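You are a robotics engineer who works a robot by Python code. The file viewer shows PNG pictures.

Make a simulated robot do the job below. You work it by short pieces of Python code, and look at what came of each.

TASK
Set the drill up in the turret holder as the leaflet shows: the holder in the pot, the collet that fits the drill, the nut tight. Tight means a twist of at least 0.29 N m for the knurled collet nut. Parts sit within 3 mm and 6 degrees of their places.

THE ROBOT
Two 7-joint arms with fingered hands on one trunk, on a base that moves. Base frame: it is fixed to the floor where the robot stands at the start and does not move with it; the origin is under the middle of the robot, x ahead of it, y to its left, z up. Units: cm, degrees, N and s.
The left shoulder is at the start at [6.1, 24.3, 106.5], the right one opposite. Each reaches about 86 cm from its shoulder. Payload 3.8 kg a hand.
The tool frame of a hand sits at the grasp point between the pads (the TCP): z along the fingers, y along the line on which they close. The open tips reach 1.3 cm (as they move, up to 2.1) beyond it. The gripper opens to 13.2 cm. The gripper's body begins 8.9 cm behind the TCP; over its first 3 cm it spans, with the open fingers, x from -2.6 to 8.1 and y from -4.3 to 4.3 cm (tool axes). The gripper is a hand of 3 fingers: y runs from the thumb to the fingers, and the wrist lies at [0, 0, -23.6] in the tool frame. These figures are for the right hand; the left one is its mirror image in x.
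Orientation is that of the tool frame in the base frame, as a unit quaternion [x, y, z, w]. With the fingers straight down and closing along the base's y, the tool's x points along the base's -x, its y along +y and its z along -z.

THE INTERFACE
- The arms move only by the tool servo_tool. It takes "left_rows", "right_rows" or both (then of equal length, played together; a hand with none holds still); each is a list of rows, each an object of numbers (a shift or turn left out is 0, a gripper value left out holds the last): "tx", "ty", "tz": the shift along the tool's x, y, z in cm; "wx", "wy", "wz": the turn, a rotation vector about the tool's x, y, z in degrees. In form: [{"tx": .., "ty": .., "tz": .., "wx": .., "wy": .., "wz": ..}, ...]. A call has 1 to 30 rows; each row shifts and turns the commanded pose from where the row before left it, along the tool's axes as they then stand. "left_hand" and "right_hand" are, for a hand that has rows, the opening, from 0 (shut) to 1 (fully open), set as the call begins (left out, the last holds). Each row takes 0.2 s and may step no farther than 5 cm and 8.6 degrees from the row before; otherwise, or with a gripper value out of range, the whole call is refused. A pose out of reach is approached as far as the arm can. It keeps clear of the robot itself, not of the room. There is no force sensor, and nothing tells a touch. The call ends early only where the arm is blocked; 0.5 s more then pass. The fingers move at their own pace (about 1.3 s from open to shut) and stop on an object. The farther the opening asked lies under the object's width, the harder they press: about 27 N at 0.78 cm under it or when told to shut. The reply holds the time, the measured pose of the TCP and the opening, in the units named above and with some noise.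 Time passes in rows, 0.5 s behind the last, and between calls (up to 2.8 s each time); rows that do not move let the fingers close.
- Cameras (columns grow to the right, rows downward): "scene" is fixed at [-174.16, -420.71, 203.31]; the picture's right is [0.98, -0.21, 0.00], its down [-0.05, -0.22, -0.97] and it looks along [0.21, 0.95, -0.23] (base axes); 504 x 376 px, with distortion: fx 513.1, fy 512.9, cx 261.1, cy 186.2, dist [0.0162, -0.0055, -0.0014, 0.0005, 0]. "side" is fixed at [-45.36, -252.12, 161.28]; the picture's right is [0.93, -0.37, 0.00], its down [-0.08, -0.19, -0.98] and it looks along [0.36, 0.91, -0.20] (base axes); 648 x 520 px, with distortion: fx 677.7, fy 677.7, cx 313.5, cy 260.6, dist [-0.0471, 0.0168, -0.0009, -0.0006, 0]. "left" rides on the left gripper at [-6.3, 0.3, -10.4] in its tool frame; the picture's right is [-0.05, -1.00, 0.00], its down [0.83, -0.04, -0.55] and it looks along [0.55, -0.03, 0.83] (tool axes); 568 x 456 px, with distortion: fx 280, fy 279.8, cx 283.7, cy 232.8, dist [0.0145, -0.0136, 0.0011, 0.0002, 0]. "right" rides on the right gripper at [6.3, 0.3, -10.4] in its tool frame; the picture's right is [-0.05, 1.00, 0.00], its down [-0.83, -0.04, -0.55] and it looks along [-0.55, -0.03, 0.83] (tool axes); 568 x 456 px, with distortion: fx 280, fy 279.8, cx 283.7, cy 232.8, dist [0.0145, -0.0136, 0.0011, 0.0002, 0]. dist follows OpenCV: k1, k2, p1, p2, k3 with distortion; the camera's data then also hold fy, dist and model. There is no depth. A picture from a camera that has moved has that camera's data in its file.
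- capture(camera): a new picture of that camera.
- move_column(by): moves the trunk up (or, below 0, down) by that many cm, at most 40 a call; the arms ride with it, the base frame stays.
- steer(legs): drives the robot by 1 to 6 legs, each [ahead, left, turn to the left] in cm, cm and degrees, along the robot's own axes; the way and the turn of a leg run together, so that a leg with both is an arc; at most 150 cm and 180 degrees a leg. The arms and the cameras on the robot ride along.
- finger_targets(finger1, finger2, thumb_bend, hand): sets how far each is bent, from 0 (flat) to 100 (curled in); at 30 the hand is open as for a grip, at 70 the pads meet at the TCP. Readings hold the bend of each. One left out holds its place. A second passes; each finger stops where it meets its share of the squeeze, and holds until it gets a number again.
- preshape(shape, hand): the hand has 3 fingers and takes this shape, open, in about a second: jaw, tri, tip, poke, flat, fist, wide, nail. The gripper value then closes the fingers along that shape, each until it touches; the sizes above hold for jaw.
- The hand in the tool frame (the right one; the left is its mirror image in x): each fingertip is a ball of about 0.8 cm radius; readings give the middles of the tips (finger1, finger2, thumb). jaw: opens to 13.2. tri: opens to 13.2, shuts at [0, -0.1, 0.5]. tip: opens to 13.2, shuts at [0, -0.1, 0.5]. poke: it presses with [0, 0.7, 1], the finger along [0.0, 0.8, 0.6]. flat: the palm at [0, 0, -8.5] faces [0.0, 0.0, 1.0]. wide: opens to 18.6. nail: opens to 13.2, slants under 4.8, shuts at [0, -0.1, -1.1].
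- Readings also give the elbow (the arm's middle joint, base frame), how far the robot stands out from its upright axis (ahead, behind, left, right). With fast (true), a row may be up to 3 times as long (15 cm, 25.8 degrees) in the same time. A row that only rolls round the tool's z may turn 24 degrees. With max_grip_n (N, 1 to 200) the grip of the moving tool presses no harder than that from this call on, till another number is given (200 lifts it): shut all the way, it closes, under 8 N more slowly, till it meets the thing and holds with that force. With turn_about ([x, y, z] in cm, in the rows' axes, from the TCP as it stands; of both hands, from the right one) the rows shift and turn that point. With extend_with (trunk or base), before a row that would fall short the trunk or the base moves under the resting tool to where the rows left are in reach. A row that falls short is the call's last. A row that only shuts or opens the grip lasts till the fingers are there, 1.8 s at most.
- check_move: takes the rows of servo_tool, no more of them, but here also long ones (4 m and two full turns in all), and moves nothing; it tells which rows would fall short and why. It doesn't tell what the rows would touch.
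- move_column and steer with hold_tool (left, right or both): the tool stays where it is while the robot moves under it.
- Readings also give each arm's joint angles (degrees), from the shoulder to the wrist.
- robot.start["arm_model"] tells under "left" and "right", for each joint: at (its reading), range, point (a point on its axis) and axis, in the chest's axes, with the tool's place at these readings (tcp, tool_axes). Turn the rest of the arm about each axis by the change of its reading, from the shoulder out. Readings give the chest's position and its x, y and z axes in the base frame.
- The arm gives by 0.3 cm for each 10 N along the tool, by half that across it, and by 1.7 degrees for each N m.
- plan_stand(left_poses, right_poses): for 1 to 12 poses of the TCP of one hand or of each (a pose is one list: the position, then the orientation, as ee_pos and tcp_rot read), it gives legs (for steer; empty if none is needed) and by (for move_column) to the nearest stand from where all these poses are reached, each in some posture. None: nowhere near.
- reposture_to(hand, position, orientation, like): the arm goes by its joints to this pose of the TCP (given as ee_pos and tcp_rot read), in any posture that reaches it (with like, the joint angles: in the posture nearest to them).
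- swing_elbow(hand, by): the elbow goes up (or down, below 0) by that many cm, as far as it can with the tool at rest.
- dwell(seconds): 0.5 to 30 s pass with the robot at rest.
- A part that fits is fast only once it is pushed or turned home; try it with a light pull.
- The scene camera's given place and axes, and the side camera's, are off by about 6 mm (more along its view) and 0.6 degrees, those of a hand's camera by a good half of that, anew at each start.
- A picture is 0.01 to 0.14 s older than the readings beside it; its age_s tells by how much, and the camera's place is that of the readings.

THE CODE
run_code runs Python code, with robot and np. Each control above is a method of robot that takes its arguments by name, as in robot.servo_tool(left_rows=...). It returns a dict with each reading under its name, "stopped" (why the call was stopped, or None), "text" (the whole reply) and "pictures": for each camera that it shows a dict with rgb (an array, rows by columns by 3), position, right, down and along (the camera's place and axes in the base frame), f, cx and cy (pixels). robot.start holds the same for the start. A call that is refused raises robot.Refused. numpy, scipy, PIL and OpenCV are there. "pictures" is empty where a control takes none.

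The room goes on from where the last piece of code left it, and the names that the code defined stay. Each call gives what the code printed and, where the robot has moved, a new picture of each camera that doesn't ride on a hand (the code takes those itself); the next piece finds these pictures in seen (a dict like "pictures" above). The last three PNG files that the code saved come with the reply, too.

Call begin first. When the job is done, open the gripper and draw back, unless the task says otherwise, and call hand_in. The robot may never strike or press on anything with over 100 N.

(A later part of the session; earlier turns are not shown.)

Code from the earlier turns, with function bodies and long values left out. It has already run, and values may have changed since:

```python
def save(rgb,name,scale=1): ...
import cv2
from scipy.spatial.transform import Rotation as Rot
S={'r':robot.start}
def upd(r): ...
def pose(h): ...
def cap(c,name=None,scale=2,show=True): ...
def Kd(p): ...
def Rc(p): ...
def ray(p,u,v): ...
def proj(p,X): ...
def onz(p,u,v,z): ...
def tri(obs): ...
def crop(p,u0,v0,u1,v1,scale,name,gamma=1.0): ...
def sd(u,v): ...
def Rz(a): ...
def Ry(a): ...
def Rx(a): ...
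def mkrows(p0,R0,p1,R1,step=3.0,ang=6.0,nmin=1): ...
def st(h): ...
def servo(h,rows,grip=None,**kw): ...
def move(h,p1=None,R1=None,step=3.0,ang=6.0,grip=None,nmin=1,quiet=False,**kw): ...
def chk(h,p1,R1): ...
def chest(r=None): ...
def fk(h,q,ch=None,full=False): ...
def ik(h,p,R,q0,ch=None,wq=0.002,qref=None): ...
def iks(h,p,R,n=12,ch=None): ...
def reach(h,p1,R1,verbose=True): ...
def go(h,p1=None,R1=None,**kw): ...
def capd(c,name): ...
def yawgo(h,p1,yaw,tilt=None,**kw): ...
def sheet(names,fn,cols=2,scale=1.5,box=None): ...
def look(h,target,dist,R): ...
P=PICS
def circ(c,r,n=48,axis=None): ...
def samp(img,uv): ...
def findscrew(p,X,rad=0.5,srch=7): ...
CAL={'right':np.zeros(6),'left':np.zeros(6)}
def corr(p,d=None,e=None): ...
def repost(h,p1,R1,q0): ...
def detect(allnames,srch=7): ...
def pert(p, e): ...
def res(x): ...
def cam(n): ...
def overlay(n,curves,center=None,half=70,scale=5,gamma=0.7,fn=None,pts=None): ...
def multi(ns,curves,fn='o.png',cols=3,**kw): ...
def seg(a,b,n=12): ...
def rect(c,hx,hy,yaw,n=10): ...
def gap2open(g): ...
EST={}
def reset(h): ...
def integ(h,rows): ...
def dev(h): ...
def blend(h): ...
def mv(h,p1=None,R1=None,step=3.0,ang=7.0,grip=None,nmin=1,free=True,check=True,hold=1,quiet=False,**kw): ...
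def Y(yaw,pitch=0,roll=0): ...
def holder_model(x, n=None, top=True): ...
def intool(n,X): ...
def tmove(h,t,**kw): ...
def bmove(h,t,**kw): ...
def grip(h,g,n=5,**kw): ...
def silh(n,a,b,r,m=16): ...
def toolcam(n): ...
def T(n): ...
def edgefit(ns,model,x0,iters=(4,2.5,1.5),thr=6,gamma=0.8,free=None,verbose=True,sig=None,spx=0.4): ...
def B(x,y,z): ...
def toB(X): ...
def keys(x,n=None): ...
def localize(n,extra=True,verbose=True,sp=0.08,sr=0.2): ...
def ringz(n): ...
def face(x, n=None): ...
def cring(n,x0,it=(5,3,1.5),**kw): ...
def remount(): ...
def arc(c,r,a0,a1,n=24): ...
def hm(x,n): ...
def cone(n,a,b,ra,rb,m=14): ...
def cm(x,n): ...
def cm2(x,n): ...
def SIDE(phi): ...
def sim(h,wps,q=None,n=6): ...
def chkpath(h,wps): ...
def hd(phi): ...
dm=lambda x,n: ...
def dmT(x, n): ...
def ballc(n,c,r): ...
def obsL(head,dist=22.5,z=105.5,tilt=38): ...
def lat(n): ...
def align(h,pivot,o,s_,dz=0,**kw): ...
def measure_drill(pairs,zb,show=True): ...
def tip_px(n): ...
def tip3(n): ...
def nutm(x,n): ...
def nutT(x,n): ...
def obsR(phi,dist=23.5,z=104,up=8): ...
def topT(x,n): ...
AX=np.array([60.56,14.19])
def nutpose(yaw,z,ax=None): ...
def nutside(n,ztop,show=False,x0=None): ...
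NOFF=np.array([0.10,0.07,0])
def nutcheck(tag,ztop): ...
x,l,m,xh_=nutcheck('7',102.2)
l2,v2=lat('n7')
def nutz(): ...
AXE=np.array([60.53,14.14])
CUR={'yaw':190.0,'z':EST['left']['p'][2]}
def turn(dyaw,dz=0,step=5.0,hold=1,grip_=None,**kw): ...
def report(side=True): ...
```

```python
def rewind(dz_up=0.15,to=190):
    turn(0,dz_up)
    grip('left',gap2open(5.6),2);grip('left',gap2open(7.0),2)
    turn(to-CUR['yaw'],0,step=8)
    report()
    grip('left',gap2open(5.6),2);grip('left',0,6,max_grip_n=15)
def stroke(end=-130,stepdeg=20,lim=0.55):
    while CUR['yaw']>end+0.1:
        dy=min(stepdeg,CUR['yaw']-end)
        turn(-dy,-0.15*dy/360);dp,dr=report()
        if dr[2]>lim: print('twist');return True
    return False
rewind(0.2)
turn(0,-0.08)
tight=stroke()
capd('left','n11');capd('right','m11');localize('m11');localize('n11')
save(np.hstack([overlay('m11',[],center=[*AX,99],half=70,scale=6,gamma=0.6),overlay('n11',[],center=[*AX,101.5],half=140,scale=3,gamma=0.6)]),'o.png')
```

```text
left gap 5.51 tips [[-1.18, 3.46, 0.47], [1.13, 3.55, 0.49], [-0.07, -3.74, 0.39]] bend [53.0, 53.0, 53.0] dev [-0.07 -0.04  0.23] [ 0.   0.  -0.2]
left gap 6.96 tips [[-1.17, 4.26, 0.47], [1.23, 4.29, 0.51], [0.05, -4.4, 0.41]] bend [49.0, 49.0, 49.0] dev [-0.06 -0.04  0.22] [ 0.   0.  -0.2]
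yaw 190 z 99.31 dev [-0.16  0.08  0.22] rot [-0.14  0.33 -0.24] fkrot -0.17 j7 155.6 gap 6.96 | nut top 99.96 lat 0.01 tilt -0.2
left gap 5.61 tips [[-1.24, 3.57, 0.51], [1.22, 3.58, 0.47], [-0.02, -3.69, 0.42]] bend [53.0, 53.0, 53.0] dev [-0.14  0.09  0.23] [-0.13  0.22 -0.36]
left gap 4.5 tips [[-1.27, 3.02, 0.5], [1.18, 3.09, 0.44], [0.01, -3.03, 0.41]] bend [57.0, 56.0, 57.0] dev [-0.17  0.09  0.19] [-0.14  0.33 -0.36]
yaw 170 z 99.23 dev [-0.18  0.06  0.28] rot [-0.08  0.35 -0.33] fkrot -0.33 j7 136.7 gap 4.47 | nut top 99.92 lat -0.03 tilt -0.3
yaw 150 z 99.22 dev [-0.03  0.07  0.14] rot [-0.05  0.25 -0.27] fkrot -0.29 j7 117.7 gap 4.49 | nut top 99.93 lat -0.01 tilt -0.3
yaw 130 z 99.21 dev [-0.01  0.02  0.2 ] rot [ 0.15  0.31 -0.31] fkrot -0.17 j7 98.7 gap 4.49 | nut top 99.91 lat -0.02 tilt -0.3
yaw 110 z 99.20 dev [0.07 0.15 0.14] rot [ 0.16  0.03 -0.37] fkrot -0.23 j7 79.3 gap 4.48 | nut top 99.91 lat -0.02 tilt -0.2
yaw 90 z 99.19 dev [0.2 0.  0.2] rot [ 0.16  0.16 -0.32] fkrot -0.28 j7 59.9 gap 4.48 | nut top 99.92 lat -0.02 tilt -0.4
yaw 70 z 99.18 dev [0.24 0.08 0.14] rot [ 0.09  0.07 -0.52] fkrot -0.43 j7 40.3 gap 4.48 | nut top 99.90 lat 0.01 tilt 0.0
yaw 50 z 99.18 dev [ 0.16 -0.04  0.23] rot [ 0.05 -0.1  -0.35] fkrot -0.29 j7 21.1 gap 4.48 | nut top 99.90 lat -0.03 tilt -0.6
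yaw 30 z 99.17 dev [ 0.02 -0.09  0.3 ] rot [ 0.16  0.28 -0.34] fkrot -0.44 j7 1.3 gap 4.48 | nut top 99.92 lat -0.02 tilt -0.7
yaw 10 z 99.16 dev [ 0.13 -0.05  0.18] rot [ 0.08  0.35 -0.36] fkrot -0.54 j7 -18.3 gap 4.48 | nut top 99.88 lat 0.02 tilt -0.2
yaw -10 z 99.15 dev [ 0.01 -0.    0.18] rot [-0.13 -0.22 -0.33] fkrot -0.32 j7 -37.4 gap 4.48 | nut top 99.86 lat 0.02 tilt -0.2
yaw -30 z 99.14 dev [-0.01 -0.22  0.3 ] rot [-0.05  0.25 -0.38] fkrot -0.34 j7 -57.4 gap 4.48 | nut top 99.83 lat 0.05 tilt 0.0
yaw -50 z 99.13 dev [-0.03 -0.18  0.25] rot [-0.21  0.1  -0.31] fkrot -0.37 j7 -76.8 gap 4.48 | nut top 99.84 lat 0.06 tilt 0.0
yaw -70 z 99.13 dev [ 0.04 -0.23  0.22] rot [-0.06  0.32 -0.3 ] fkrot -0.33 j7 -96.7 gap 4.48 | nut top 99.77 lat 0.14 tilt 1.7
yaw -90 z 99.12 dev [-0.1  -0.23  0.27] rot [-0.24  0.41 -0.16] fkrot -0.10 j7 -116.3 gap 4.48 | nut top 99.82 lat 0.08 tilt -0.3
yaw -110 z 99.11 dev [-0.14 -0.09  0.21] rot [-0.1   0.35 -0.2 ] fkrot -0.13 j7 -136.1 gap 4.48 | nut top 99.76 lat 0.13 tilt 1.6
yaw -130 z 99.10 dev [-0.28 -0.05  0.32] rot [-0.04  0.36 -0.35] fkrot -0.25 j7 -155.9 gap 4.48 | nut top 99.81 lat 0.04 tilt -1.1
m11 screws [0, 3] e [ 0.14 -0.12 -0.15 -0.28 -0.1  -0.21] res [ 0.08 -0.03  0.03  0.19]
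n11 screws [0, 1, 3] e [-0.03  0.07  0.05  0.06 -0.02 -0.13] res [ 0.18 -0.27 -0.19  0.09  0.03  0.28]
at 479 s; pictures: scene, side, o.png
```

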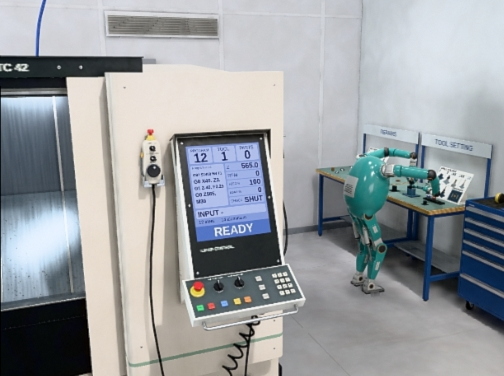

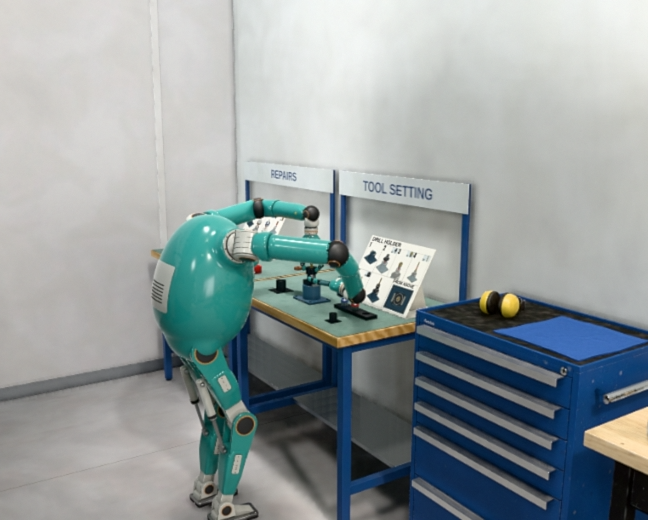

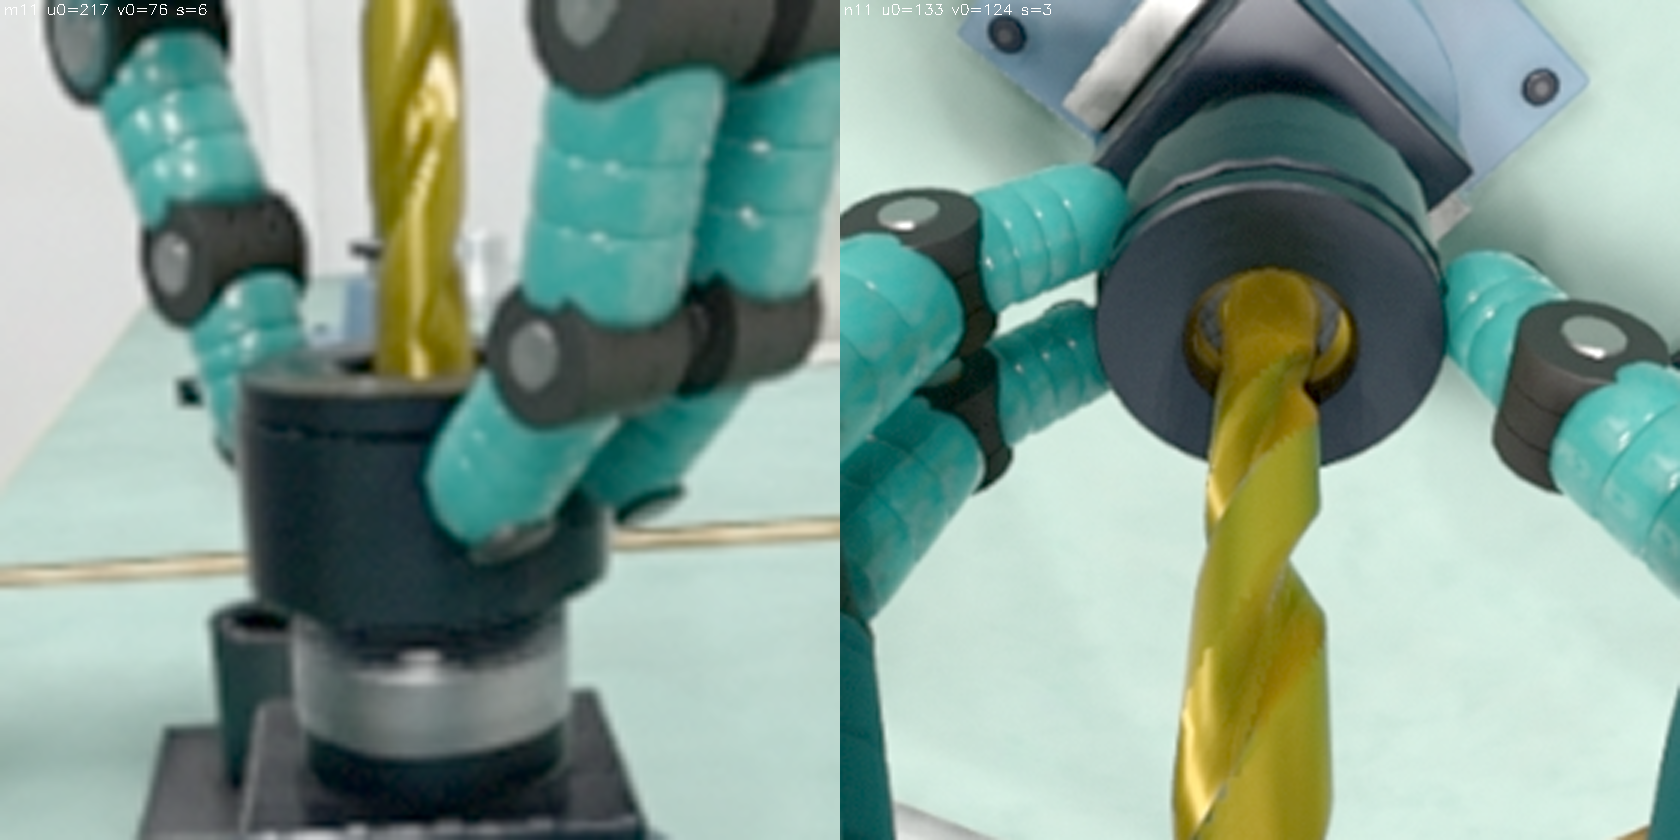

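```python
NOFF=np.array([0.15,0.10,0])
rewind(0.05)
tight=stroke(lim=0.35)
capd('left','n12');capd('right','m12');localize('m12');localize('n12')
save(np.hstack([overlay('m12',[],center=[*AX,102.5],half=105,scale=4,gamma=0.6),overlay('n12',[],center=[*AX,101.5],half=140,scale=3,gamma=0.6)]),'o.png')
```

```text
left gap 5.48 tips [[-1.19, 3.55, 0.48], [1.23, 3.56, 0.51], [0.01, -3.73, 0.43]] bend [53.0, 53.0, 53.0] dev [-0.15  0.17  0.44] [ 0.21  0.35 -0.31]
left gap 7.01 tips [[-1.12, 4.28, 0.52], [1.22, 4.36, 0.47], [-0.01, -4.31, 0.39]] bend [49.0, 49.0, 49.0] dev [-0.16  0.14  0.44] [ 0.21  0.35 -0.31]
yaw 190 z 99.15 dev [-0.03 -0.16  0.56] rot [-0.12  0.1  -0.24] fkrot -0.38 j7 155.7 gap 7.01 | nut top 100.23 lat 0.06 tilt -1.1
left gap 5.67 tips [[-1.29, 3.56, 0.49], [1.24, 3.58, 0.54], [0.03, -3.68, 0.41]] bend [53.0, 53.0, 53.0] dev [-0.   -0.07  0.33] [-0.01  0.11 -0.24]
left gap 4.42 tips [[-1.26, 2.88, 0.44], [1.28, 3.2, 0.52], [0.01, -3.06, 0.43]] bend [57.0, 56.0, 56.0] dev [-0.02 -0.07  0.29] [-0.12  0.1  -0.24]
yaw 170 z 99.14 dev [-0.17 -0.03  0.24] rot [-0.22  0.13 -0.33] fkrot -0.14 j7 137.2 gap 4.43 | nut top 99.79 lat 0.06 tilt -0.6
yaw 150 z 99.13 dev [-0.17 -0.02  0.25] rot [-0.08  0.14 -0.27] fkrot -0.27 j7 118.1 gap 4.43 | nut top 99.79 lat 0.08 tilt 0.2
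yaw 130 z 99.13 dev [-0.21  0.01  0.3 ] rot [-0.01  0.26 -0.05] fkrot -0.09 j7 99.0 gap 4.43 | nut top 99.77 lat 0.08 tilt -0.2
yaw 110 z 99.12 dev [-0.09  0.07  0.29] rot [ 0.04  0.25 -0.37] fkrot -0.35 j7 79.4 gap 4.43 | nut top 99.76 lat 0.09 tilt 0.1
yaw 90 z 99.11 dev [-0.13 -0.01  0.32] rot [ 0.16  0.32 -0.24] fkrot -0.23 j7 60.1 gap 4.43 | nut top 99.75 lat 0.08 tilt 0.2
yaw 70 z 99.10 dev [ 0.04 -0.03  0.41] rot [-0.04  0.25 -0.2 ] fkrot -0.30 j7 40.6 gap 4.43 | nut top 99.74 lat 0.10 tilt 0.3
yaw 50 z 99.09 dev [ 0.07 -0.02  0.41] rot [-0.04  0.36 -0.46] fkrot -0.49 j7 21.0 gap 4.38 | nut top 99.74 lat 0.06 tilt -0.3
yaw 30 z 99.08 dev [0.01 0.06 0.3 ] rot [ 0.13  0.39 -0.2 ] fkrot -0.24 j7 1.4 gap 4.38 | nut top 99.73 lat 0.03 tilt 0.0
yaw 10 z 99.08 dev [-0.03 -0.04  0.3 ] rot [ 0.21  0.25 -0.24] fkrot -0.26 j7 -17.9 gap 4.37 | nut top 99.73 lat 0.07 tilt -0.1
yaw -10 z 99.07 dev [ 0.01 -0.13  0.46] rot [ 0.23 -0.02 -0.1 ] fkrot -0.15 j7 -37.3 gap 4.37 | nut top 99.71 lat 0.03 tilt -0.1
yaw -30 z 99.06 dev [-0.13  0.02  0.37] rot [ 0.11 -0.03 -0.38] fkrot -0.32 j7 -57.1 gap 4.37 | nut top 99.68 lat 0.07 tilt 1.0
yaw -50 z 99.05 dev [-0.06 -0.08  0.28] rot [ 0.06 -0.15 -0.16] fkrot -0.20 j7 -76.4 gap 4.37 | nut top 99.68 lat 0.05 tilt 0.7
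yaw -70 z 99.04 dev [-0.12 -0.07  0.41] rot [ 0.16  0.03 -0.3 ] fkrot -0.39 j7 -96.3 gap 4.35 | nut top 99.65 lat 0.08 tilt 1.5
yaw -90 z 99.03 dev [-0.08 -0.09  0.37] rot [-0.24 -0.24 -0.16] fkrot -0.31 j7 -115.9 gap 4.35 | nut top 99.68 lat 0.01 tilt -0.3
yaw -110 z 99.03 dev [-0.08 -0.08  0.38] rot [-0.1   0.35 -0.2 ] fkrot -0.20 j7 -135.9 gap 4.35 | nut top 99.67 lat 0.03 tilt 0.1
yaw -130 z 99.02 dev [-0.02 -0.07  0.51] rot [ 0.06  0.15 -0.46] fkrot -0.38 j7 -155.9 gap 4.33 | nut top 99.76 lat -0.08 tilt -3.0
m12 screws [0, 3] e [-0.06 -0.05 -0.07 -0.12  0.06  0.06] res [ 0.02  0.04 -0.06  0.03]
n12 screws [0, 1, 3] e [-0.07  0.03 -0.01  0.05  0.13 -0.02] res [-0.04 -0.22 -0.11  0.12  0.21  0.12]
at 523 s; pictures: scene, side, o.png
```

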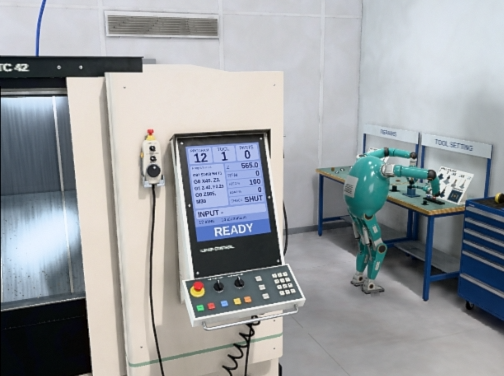

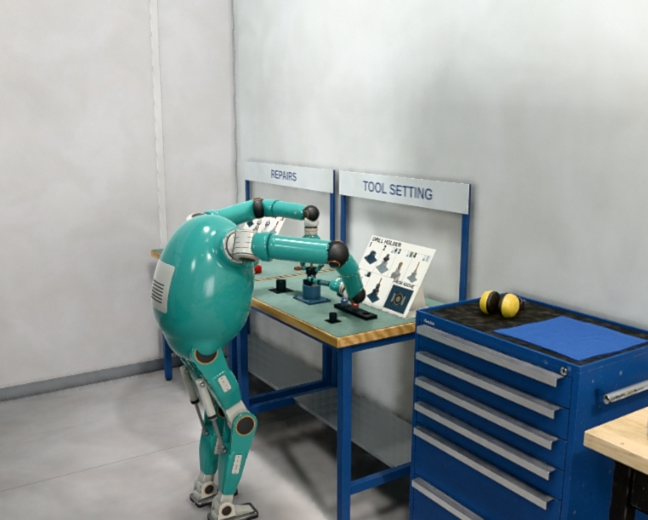

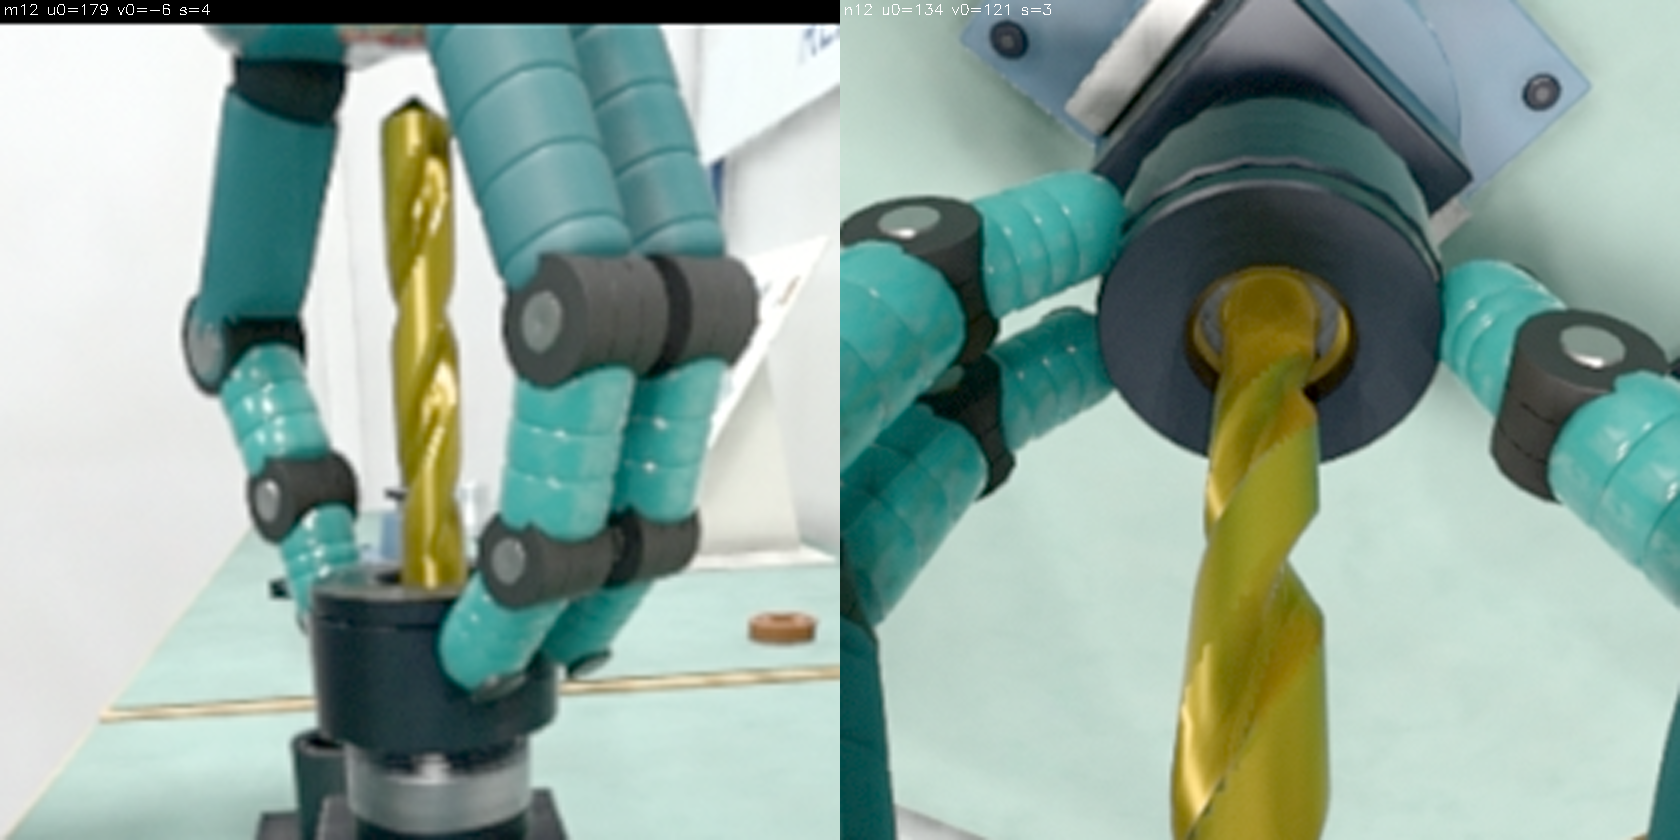

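```python
grip('left',gap2open(5.6),2);grip('left',gap2open(7.0),2)
def zrep():
    q=np.array(S['r']['left_joint angles']);print('cmd %.2f meas %.2f fk %.2f'%(CUR['z'],pose('left')[0][2],fk('left',q)[0][2]),dev('left'))
zrep()
for dz in [0.25,0.25,0.25,0.25,0.5,-0.5,-0.25,-0.25]:
    turn(0,dz);zrep()
```

```text
left gap 5.5 tips [[-1.22, 3.62, 0.64], [1.17, 3.59, 0.56], [-0.04, -3.75, 0.35]] bend [53.0, 53.0, 53.0] dev [-0.03 -0.1   0.63] [ 0.06  0.15 -0.56]
left gap 7.0 tips [[-1.21, 4.26, 0.56], [1.21, 4.25, 0.57], [-0.01, -4.38, 0.43]] bend [49.0, 49.0, 49.0] dev [-0.03 -0.09  0.61] [ 0.06  0.15 -0.56]
cmd 99.02 meas 99.63 fk 99.56 (array([-0.03, -0.09,  0.61]), array([ 0.06,  0.15, -0.56]))
cmd 99.27 meas 99.90 fk 99.79 (array([-0.17,  0.04,  0.63]), array([ 0.06,  0.15, -0.56]))
cmd 99.52 meas 100.05 fk 100.04 (array([ 0.  , -0.08,  0.53]), array([ 0.06,  0.15, -0.56]))
cmd 99.77 meas 100.16 fk 100.32 (array([ 0.01, -0.16,  0.39]), array([ 0.06,  0.15, -0.56]))
cmd 100.02 meas 100.55 fk 100.62 (array([-0.12,  0.01,  0.53]), array([ 0.06,  0.15, -0.56]))
cmd 100.52 meas 100.94 fk 101.05 (array([-0.06, -0.11,  0.42]), array([ 0.06,  0.15, -0.56]))
cmd 100.02 meas 100.64 fk 100.58 (array([-0.12, -0.02,  0.62]), array([ 0.06,  0.15, -0.56]))
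cmd 99.77 meas 100.36 fk 100.36 (array([-0.01,  0.03,  0.59]), array([ 0.06,  0.15, -0.56]))
cmd 99.52 meas 99.88 fk 100.04 (array([-0.07, -0.07,  0.36]), array([ 0.06,  0.15, -0.56]))
at 530 s; pictures: scene, side
```

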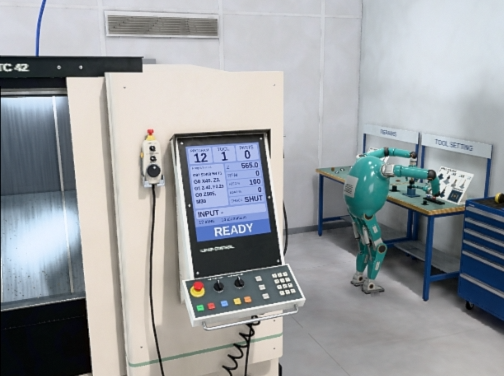

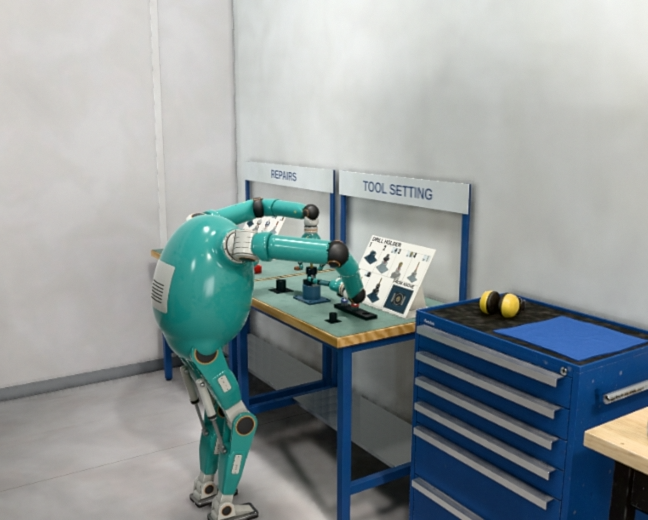

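```python
def resync(h,samples):
    dp=np.mean([s_[0] for s_ in samples],0);dr=np.mean([s_[1] for s_ in samples],0)
    EST[h]['p']=EST[h]['p']+dp;EST[h]['R']=Rot.from_rotvec(np.radians(dr))*EST[h]['R'];print('resync',dp,dr)
    CUR['z']+=dp[2]
def rewind2(zgrip,to=190,force=15,opened=False):
    if not opened: grip('left',gap2open(5.6),2);grip('left',gap2open(7.0),2)
    sm=[];turn(0,99.8-pose('left')[0][2])
    n=4;dy=(to-CUR['yaw'])/n
    for i in range(n): turn(dy,0,step=8);sm.append(dev('left'))
    resync('left',sm)
    turn(0,zgrip-CUR['z']);report()
    grip('left',gap2open(5.6),2);grip('left',0,6,max_grip_n=force);report()
AXE=AX.copy()-[0.02,0.03]
rewind2(99.22,opened=True)
tight=stroke(lim=0.6)
capd('left','n13');capd('right','m13');localize('m13');localize('n13')
save(np.hstack([overlay('m13',[],center=[*AX,102.5],half=105,scale=4,gamma=0.6),overlay('n13',[],center=[*AX,101.5],half=140,scale=3,gamma=0.6)]),'o.png')
```

```text
resync [-0.09  0.    0.51] [-0.01  0.1  -0.26]
yaw 190 z 99.22 dev [-0.01  0.14  0.  ] rot [-0.01  0.11 -0.13] fkrot -0.19 j7 156.3 gap 7.00 | nut top 99.64 lat 0.09 tilt 0.5
left gap 5.61 tips [[-1.19, 3.58, 0.58], [1.14, 3.64, 0.55], [0.03, -3.67, 0.39]] bend [53.0, 53.0, 53.0] dev [-0.    0.14  0.01] [ 0.    0.   -0.48]
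left gap 4.38 tips [[-1.22, 2.9, 0.56], [1.18, 3.17, 0.47], [0.03, -2.94, 0.32]] bend [57.0, 56.0, 57.0] dev [-0.    0.15 -0.02] [ 0.    0.   -0.13]
yaw 190 z 99.22 dev [-0.    0.15 -0.02] rot [ 0.    0.   -0.13] fkrot -0.27 j7 156.3 gap 4.38 | nut top 99.64 lat 0.08 tilt 0.6
yaw 170 z 99.21 dev [-0.04  0.02  0.03] rot [-0.01 -0.11 -0.21] fkrot -0.06 j7 137.6 gap 4.38 | nut top 99.64 lat 0.11 tilt 0.6
yaw 150 z 99.20 dev [0.02 0.03 0.12] rot [-0.06 -0.22 -0.13] fkrot -0.10 j7 118.6 gap 4.38 | nut top 99.64 lat 0.07 tilt 0.5
yaw 130 z 99.19 dev [-0.05 -0.09 -0.08] rot [-0.01  0.26 -0.05] fkrot -0.02 j7 98.7 gap 4.37 | nut top 99.55 lat 0.19 tilt 2.8
yaw 110 z 99.19 dev [ 0.11 -0.07  0.01] rot [0.07 0.09 0.11] fkrot 0.07 j7 79.7 gap 4.37 | nut top 99.59 lat 0.12 tilt 1.6
yaw 90 z 99.18 dev [ 0.07  0.07 -0.06] rot [ 0.16 -0.   -0.16] fkrot -0.14 j7 60.2 gap 4.37 | nut top 99.60 lat 0.08 tilt 0.7
yaw 70 z 99.17 dev [-0.03 -0.08  0.06] rot [-0.   0.  -0.2] fkrot -0.17 j7 40.8 gap 4.33 | nut top 99.61 lat 0.07 tilt -0.0
yaw 50 z 99.16 dev [-0.05 -0.07  0.08] rot [ 0.05 -0.1  -0.1 ] fkrot -0.10 j7 21.5 gap 4.32 | nut top 99.59 lat 0.08 tilt 0.8
yaw 30 z 99.15 dev [ 0.01 -0.06  0.04] rot [-0.03  0.11  0.13] fkrot 0.14 j7 2.1 gap 4.31 | nut top 99.60 lat 0.06 tilt 0.5
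yaw 10 z 99.14 dev [-0.15 -0.06  0.04] rot [-0.1  -0.12 -0.13] fkrot -0.17 j7 -17.7 gap 4.31 | nut top 99.57 lat 0.08 tilt 0.3
yaw -10 z 99.14 dev [-0.17  0.01  0.01] rot [-0.01 -0.11 -0.1 ] fkrot -0.09 j7 -37.0 gap 4.31 | nut top 99.57 lat 0.04 tilt -0.2
yaw -30 z 99.13 dev [-0.11 -0.05  0.07] rot [ 0.14  0.08 -0.02] fkrot -0.04 j7 -57.0 gap 4.28 | nut top 99.57 lat 0.12 tilt 0.4
yaw -50 z 99.12 dev [-0.06 -0.01  0.06] rot [0.15 0.06 0.1 ] fkrot 0.00 j7 -76.4 gap 4.28 | nut top 99.54 lat 0.09 tilt 0.6
yaw -70 z 99.11 dev [-0.1  -0.1   0.05] rot [ 0.09 -0.07  0.2 ] fkrot 0.11 j7 -96.0 gap 4.26 | nut top 99.55 lat 0.09 tilt 0.7
yaw -90 z 99.10 dev [-0.05 -0.03 -0.02] rot [ 0.16 -0.   -0.08] fkrot -0.09 j7 -115.8 gap 4.26 | nut top 99.53 lat 0.10 tilt 0.8
yaw -110 z 99.09 dev [-0.11  0.04  0.02] rot [ 0.07 -0.09  0.05] fkrot -0.01 j7 -135.6 gap 4.26 | nut top 99.55 lat 0.06 tilt 0.4
yaw -130 z 99.09 dev [-0.11  0.03  0.01] rot [-0.15  0.06 -0.1 ] fkrot -0.20 j7 -155.6 gap 4.26 | nut top 99.52 lat 0.08 tilt 0.4
m13 screws [0, 3] e [ 0.07 -0.11 -0.14 -0.25 -0.07 -0.07] res [ 0.05  0.04 -0.    0.1 ]
n13 screws [0, 1, 3] e [ 0.01  0.05 -0.01  0.08  0.02 -0.09] res [-0.03 -0.34 -0.26  0.22  0.3   0.22]
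at 573 s; pictures: scene, side, o.png
```

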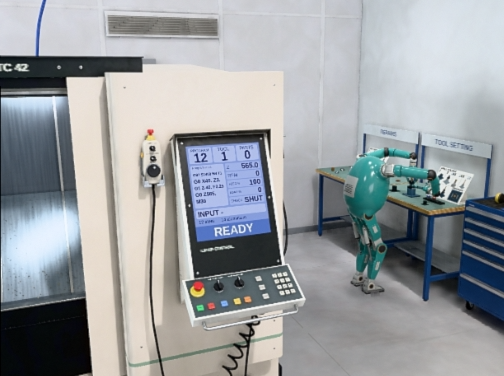

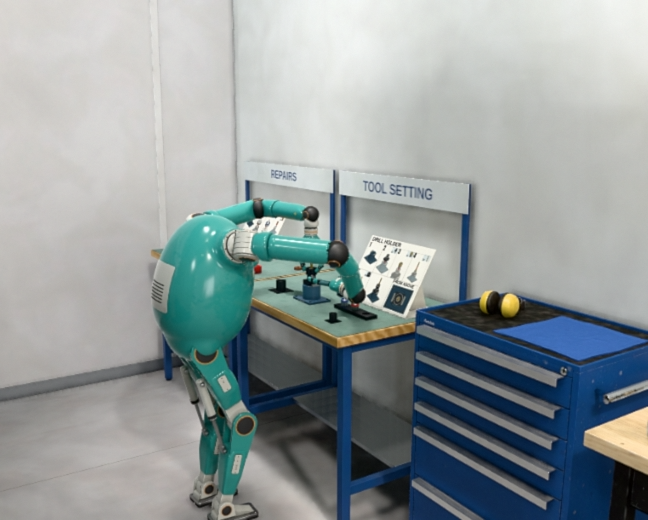

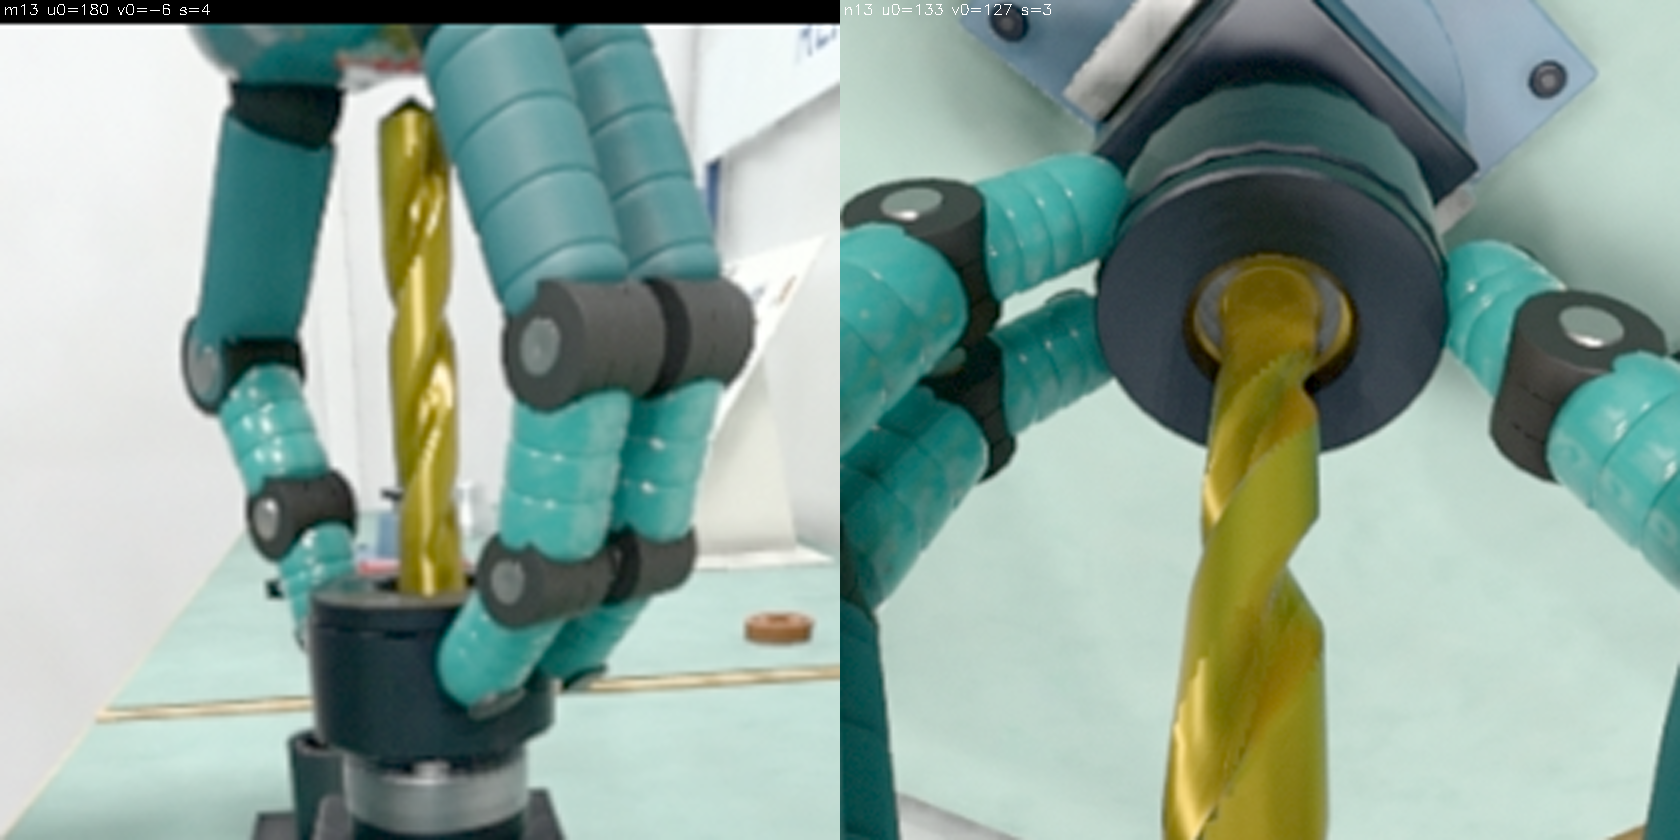

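```python
rewind2(99.12)
def stroke2(end=-130,stepdeg=10,lim=0.55,feed=0.06):
    while CUR['yaw']>end+0.1:
        dy=min(stepdeg,CUR['yaw']-end)
        turn(-dy,-feed*dy/360,step=3.5);dp,dr=report()
        if dr[2]>lim: print('twist');return True
    return False
tight=stroke2()
capd('left','n14');capd('right','m14');localize('m14');localize('n14')
save(np.hstack([overlay('m14',[],center=[*AX,102.5],half=105,scale=4,gamma=0.6),overlay('n14',[],center=[*AX,101.5],half=140,scale=3,gamma=0.6)]),'o.png')
```

```text
left gap 5.55 tips [[-1.2, 3.58, 0.61], [1.19, 3.56, 0.5], [-0.01, -3.67, 0.44]] bend [53.0, 53.0, 53.0] dev [ 0.05 -0.07  0.06] [-0.15  0.06 -0.1 ]
left gap 6.92 tips [[-1.21, 4.33, 0.59], [1.3, 4.37, 0.52], [0.02, -4.39, 0.4]] bend [49.0, 49.0, 49.0] dev [ 0.04 -0.07  0.06] [-0.15  0.06 -0.1 ]
resync [-0.08 -0.03  0.08] [-0.01  0.05  0.06]
yaw 190 z 99.12 dev [ 0.13 -0.02  0.15] rot [0.1  0.12 0.1 ] fkrot 0.08 j7 156.0 gap 6.92 | nut top 99.53 lat 0.07 tilt 0.5
left gap 5.62 tips [[-1.24, 3.56, 0.49], [1.18, 3.58, 0.46], [-0.05, -3.7, 0.44]] bend [53.0, 53.0, 53.0] dev [ 0.1  -0.03  0.17] [0.1  0.12 0.1 ]
left gap 4.37 tips [[-1.17, 2.95, 0.5], [1.25, 3.03, 0.47], [-0.03, -3.09, 0.43]] bend [57.0, 57.0, 57.0] dev [ 0.1  -0.02  0.16] [ 0.1   0.12 -0.02]
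yaw 190 z 99.12 dev [ 0.1  -0.02  0.16] rot [ 0.1   0.12 -0.02] fkrot 0.08 j7 156.0 gap 4.37 | nut top 99.51 lat 0.08 tilt 0.5
yaw 180 z 99.12 dev [ 0.1  -0.03  0.15] rot [ 0.23  0.11 -0.34] fkrot -0.30 j7 146.3 gap 4.38 | nut top 99.52 lat 0.09 tilt 0.3
yaw 170 z 99.12 dev [ 0.1  -0.03  0.16] rot [0.12 0.1  0.13] fkrot 0.20 j7 137.4 gap 4.38 | nut top 99.49 lat 0.02 tilt 1.1
yaw 160 z 99.12 dev [ 0.11 -0.05  0.16] rot [-0.11  0.02 -0.15] fkrot -0.14 j7 127.6 gap 4.34 | nut top 99.53 lat 0.11 tilt 0.1
yaw 150 z 99.11 dev [ 0.19 -0.02  0.17] rot [-0.08  0.14 -0.13] fkrot -0.08 j7 118.0 gap 4.36 | nut top 99.50 lat 0.07 tilt 0.5
yaw 140 z 99.11 dev [ 0.19 -0.03  0.15] rot [-0.15 -0.07 -0.13] fkrot -0.18 j7 108.0 gap 4.36 | nut top 99.49 lat 0.09 tilt 0.8
yaw 130 z 99.11 dev [ 0.18 -0.06  0.16] rot [-0.1   0.05 -0.16] fkrot -0.18 j7 98.5 gap 4.36 | nut top 99.48 lat 0.12 tilt 1.1
yaw 120 z 99.11 dev [ 0.13 -0.12  0.17] rot [-0. -0. -0.] fkrot -0.08 j7 88.9 gap 4.35 | nut top 99.56 lat 0.13 tilt -1.3
yaw 110 z 99.11 dev [ 0.13 -0.14  0.17] rot [-0.12  0.23 -0.21] fkrot -0.09 j7 79.1 gap 4.35 | nut top 99.50 lat 0.06 tilt 0.4
yaw 100 z 99.11 dev [ 0.08 -0.12  0.13] rot [-0.01  0.16 -0.18] fkrot -0.21 j7 69.5 gap 4.35 | nut top 99.49 lat 0.09 tilt 0.5
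yaw 90 z 99.10 dev [ 0.06 -0.13  0.14] rot [-0.24  0.08  0.16] fkrot 0.18 j7 60.2 gap 4.35 | nut top 99.50 lat 0.07 tilt -0.1
yaw 80 z 99.10 dev [-0.01 -0.18  0.03] rot [ 0.09  0.07 -0.14] fkrot -0.04 j7 50.4 gap 4.35 | nut top 99.48 lat 0.09 tilt 0.5
yaw 70 z 99.10 dev [-0.04 -0.19  0.03] rot [-0.16  0.03 -0.11] fkrot -0.07 j7 40.6 gap 4.35 | nut top 99.48 lat 0.08 tilt -0.0
yaw 60 z 99.10 dev [-0.11 -0.07  0.15] rot [-0.06  0.1   0.26] fkrot 0.23 j7 31.2 gap 4.30 | nut top 99.50 lat 0.06 tilt -0.3
yaw 50 z 99.10 dev [-0.12 -0.07  0.15] rot [ 0.21  0.1  -0.1 ] fkrot -0.18 j7 21.1 gap 4.30 | nut top 99.48 lat 0.06 tilt -0.3
yaw 40 z 99.10 dev [-0.14 -0.06  0.15] rot [-0.08  0.22  0.24] fkrot 0.22 j7 11.7 gap 4.30 | nut top 99.37 lat 0.13 tilt -2.5
yaw 30 z 99.09 dev [ 0.02 -0.1   0.02] rot [0.05 0.25 0.02] fkrot 0.01 j7 1.7 gap 4.29 | nut top 99.48 lat 0.05 tilt -0.2
yaw 20 z 99.09 dev [ 0.   -0.09  0.02] rot [-0.    0.   -0.08] fkrot -0.05 j7 -8.0 gap 4.29 | nut top 99.47 lat 0.04 tilt -0.1
yaw 10 z 99.09 dev [-0.01 -0.09  0.01] rot [ 0.22  0.13 -0.02] fkrot -0.06 j7 -17.7 gap 4.29 | nut top 99.48 lat 0.03 tilt -0.4
yaw 0 z 99.09 dev [ 0.08 -0.07  0.12] rot [0.34 0.11 0.46] fkrot 0.39 j7 -27.0 gap 4.29 | nut top 99.46 lat 0.03 tilt -0.6
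yaw -10 z 99.09 dev [ 0.06 -0.04  0.12] rot [-0.09  0.24  0.24] fkrot 0.36 j7 -37.1 gap 4.31 | nut top 99.47 lat 0.04 tilt -0.2
yaw -20 z 99.09 dev [ 0.07 -0.03  0.11] rot [0.38 0.17 0.77] fkrot 0.92 j7 -46.3 gap 4.31 | nut top 99.45 lat 0.09 tilt 0.7
twist
m14 screws [0, 3] e [ 0.07 -0.13 -0.12 -0.26 -0.07 -0.08] res [-0.    0.04  0.05  0.1 ]
n14 screws [0, 2, 3] e [ 0.08  0.09 -0.02  0.08 -0.08 -0.04] res [-0.22  0.24  0.16  0.05 -0.04 -0.27]
at 622 s; pictures: scene, side, o.png
```

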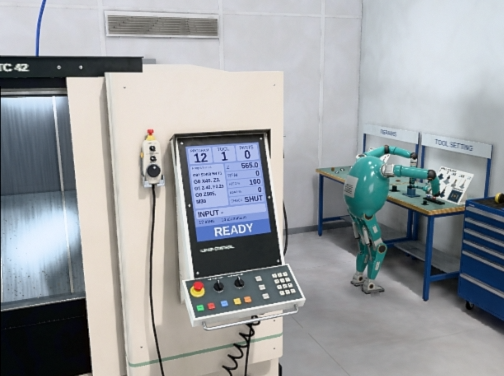

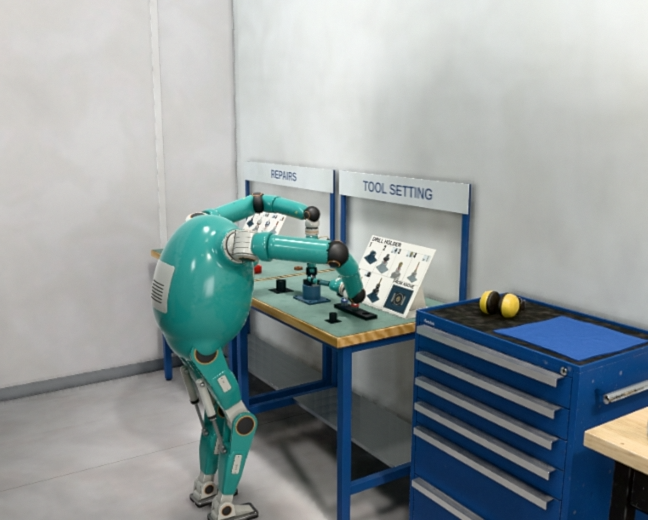

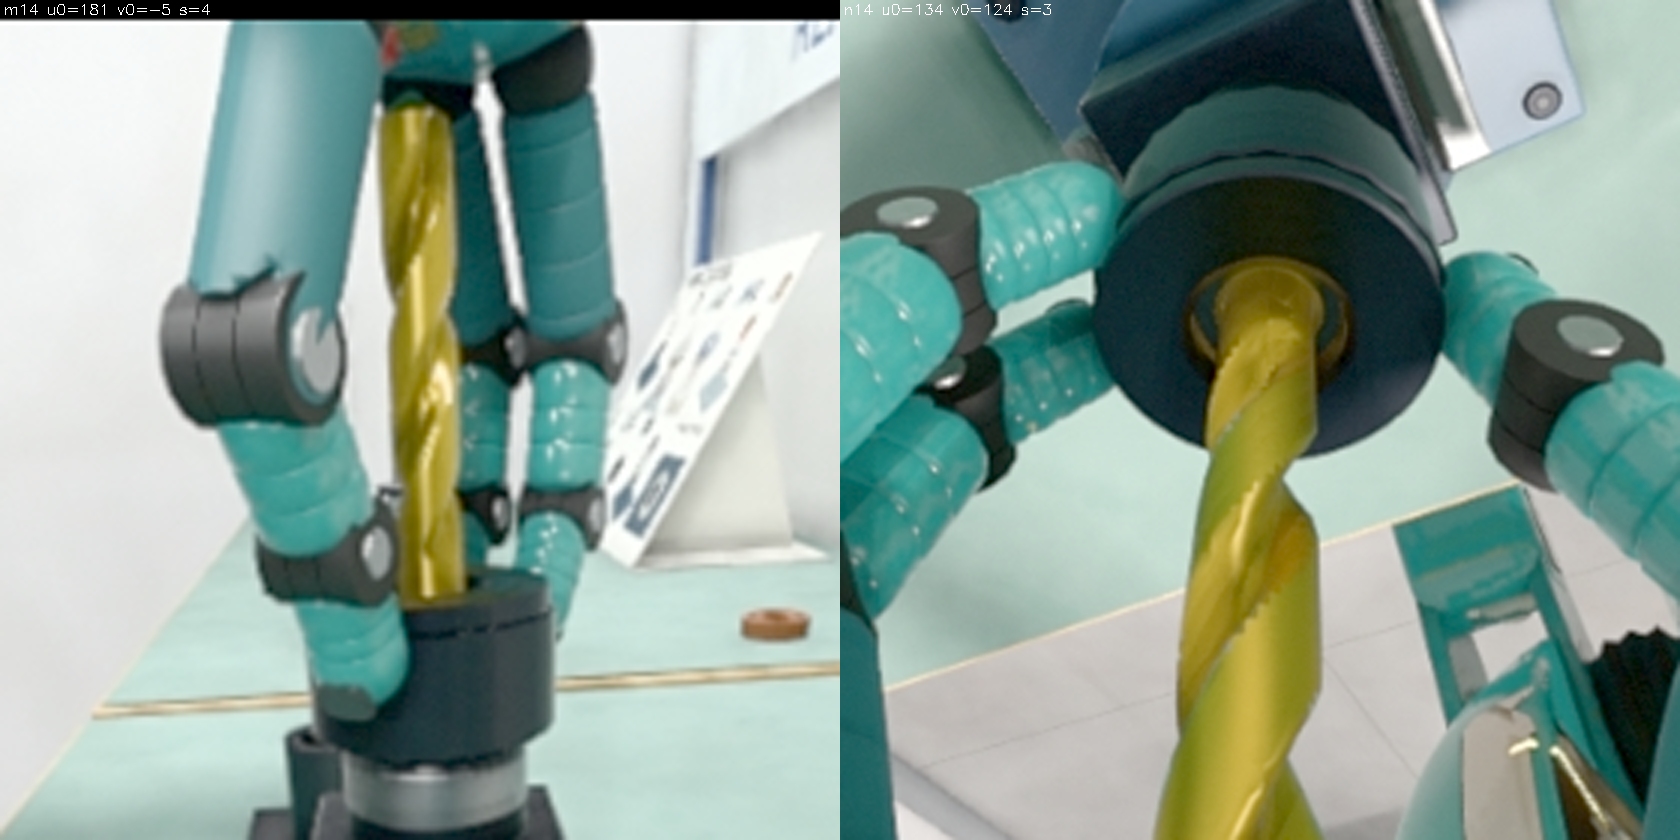

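```python
def camyaw(n):
    # hand yaw error from the pot's screws, with a loose prior on yaw
    localize(n,verbose=False,sr=0.25);R=Rc(cam(n));Rt=R@(MOUNT_left[1]@cv2.Rodrigues(np.radians(CAL['left'][3:]))[0]).T
    return np.degrees((Rot.from_matrix(Rt)*EST['left']['R'].inv()).as_rotvec())[2]
ks=['n14']
print('cam',camyaw('n14'))
for i in range(5):
    turn(-4,0,step=2);dp,dr=report(False)
    n='k%d'%i;capd('left',n);ks.append(n);print('     cam yaw lag %.2f'%camyaw(n),S['r']['left_fingertips'])
    if dr[2]>1.5: break
ims=[]
for n in ks:
    a=P[n]['rgb'][140:215,205:350];a=(255*(a/255.)**0.5).astype(np.uint8);ims.append(cv2.resize(a,None,fx=5,fy=5,interpolation=cv2.INTER_CUBIC))
while len(ims)%2: ims.append(ims[0]*0)
save(np.vstack([np.hstack(ims[i:i+2]) for i in range(0,len(ims),2)]),'o.png')
```

```text
cam 0.7122793466531683
yaw -24 z 99.09 dev [-0.04 -0.05  0.04] rot [0.18 0.31 0.68] fkrot 0.66 j7 -50.6 gap 4.31
     cam yaw lag 0.64 [[-1.22, 2.88, 0.49], [1.19, 3.05, 0.53], [-0.01, -3.13, 0.37]]
yaw -28 z 99.09 dev [-0.04 -0.04  0.02] rot [0.31 0.28 0.93] fkrot 0.85 j7 -54.1 gap 4.39
     cam yaw lag 0.81 [[-1.2, 2.95, 0.5], [1.19, 3.05, 0.53], [0.03, -3.05, 0.3]]
yaw -32 z 99.09 dev [-0.02 -0.05  0.02] rot [ 0.22 -0.06  0.79] fkrot 0.76 j7 -58.1 gap 4.40
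     cam yaw lag 0.64 [[-1.2, 2.95, 0.5], [1.19, 3.05, 0.53], [0.03, -3.05, 0.3]]
yaw -36 z 99.09 dev [-0.03 -0.04  0.02] rot [0.22 0.29 0.62] fkrot 0.75 j7 -62.2 gap 4.40
     cam yaw lag 0.60 [[-1.2, 2.95, 0.5], [1.19, 3.05, 0.53], [0.03, -3.05, 0.3]]
yaw -40 z 99.09 dev [-0.03 -0.04  0.02] rot [ 0.22 -0.08  0.74] fkrot 0.68 j7 -65.9 gap 4.40
     cam yaw lag 0.59 [[-1.2, 2.95, 0.5], [1.19, 3.05, 0.53], [0.03, -3.05, 0.3]]
at 628 s; pictures: scene, side, o.png
```

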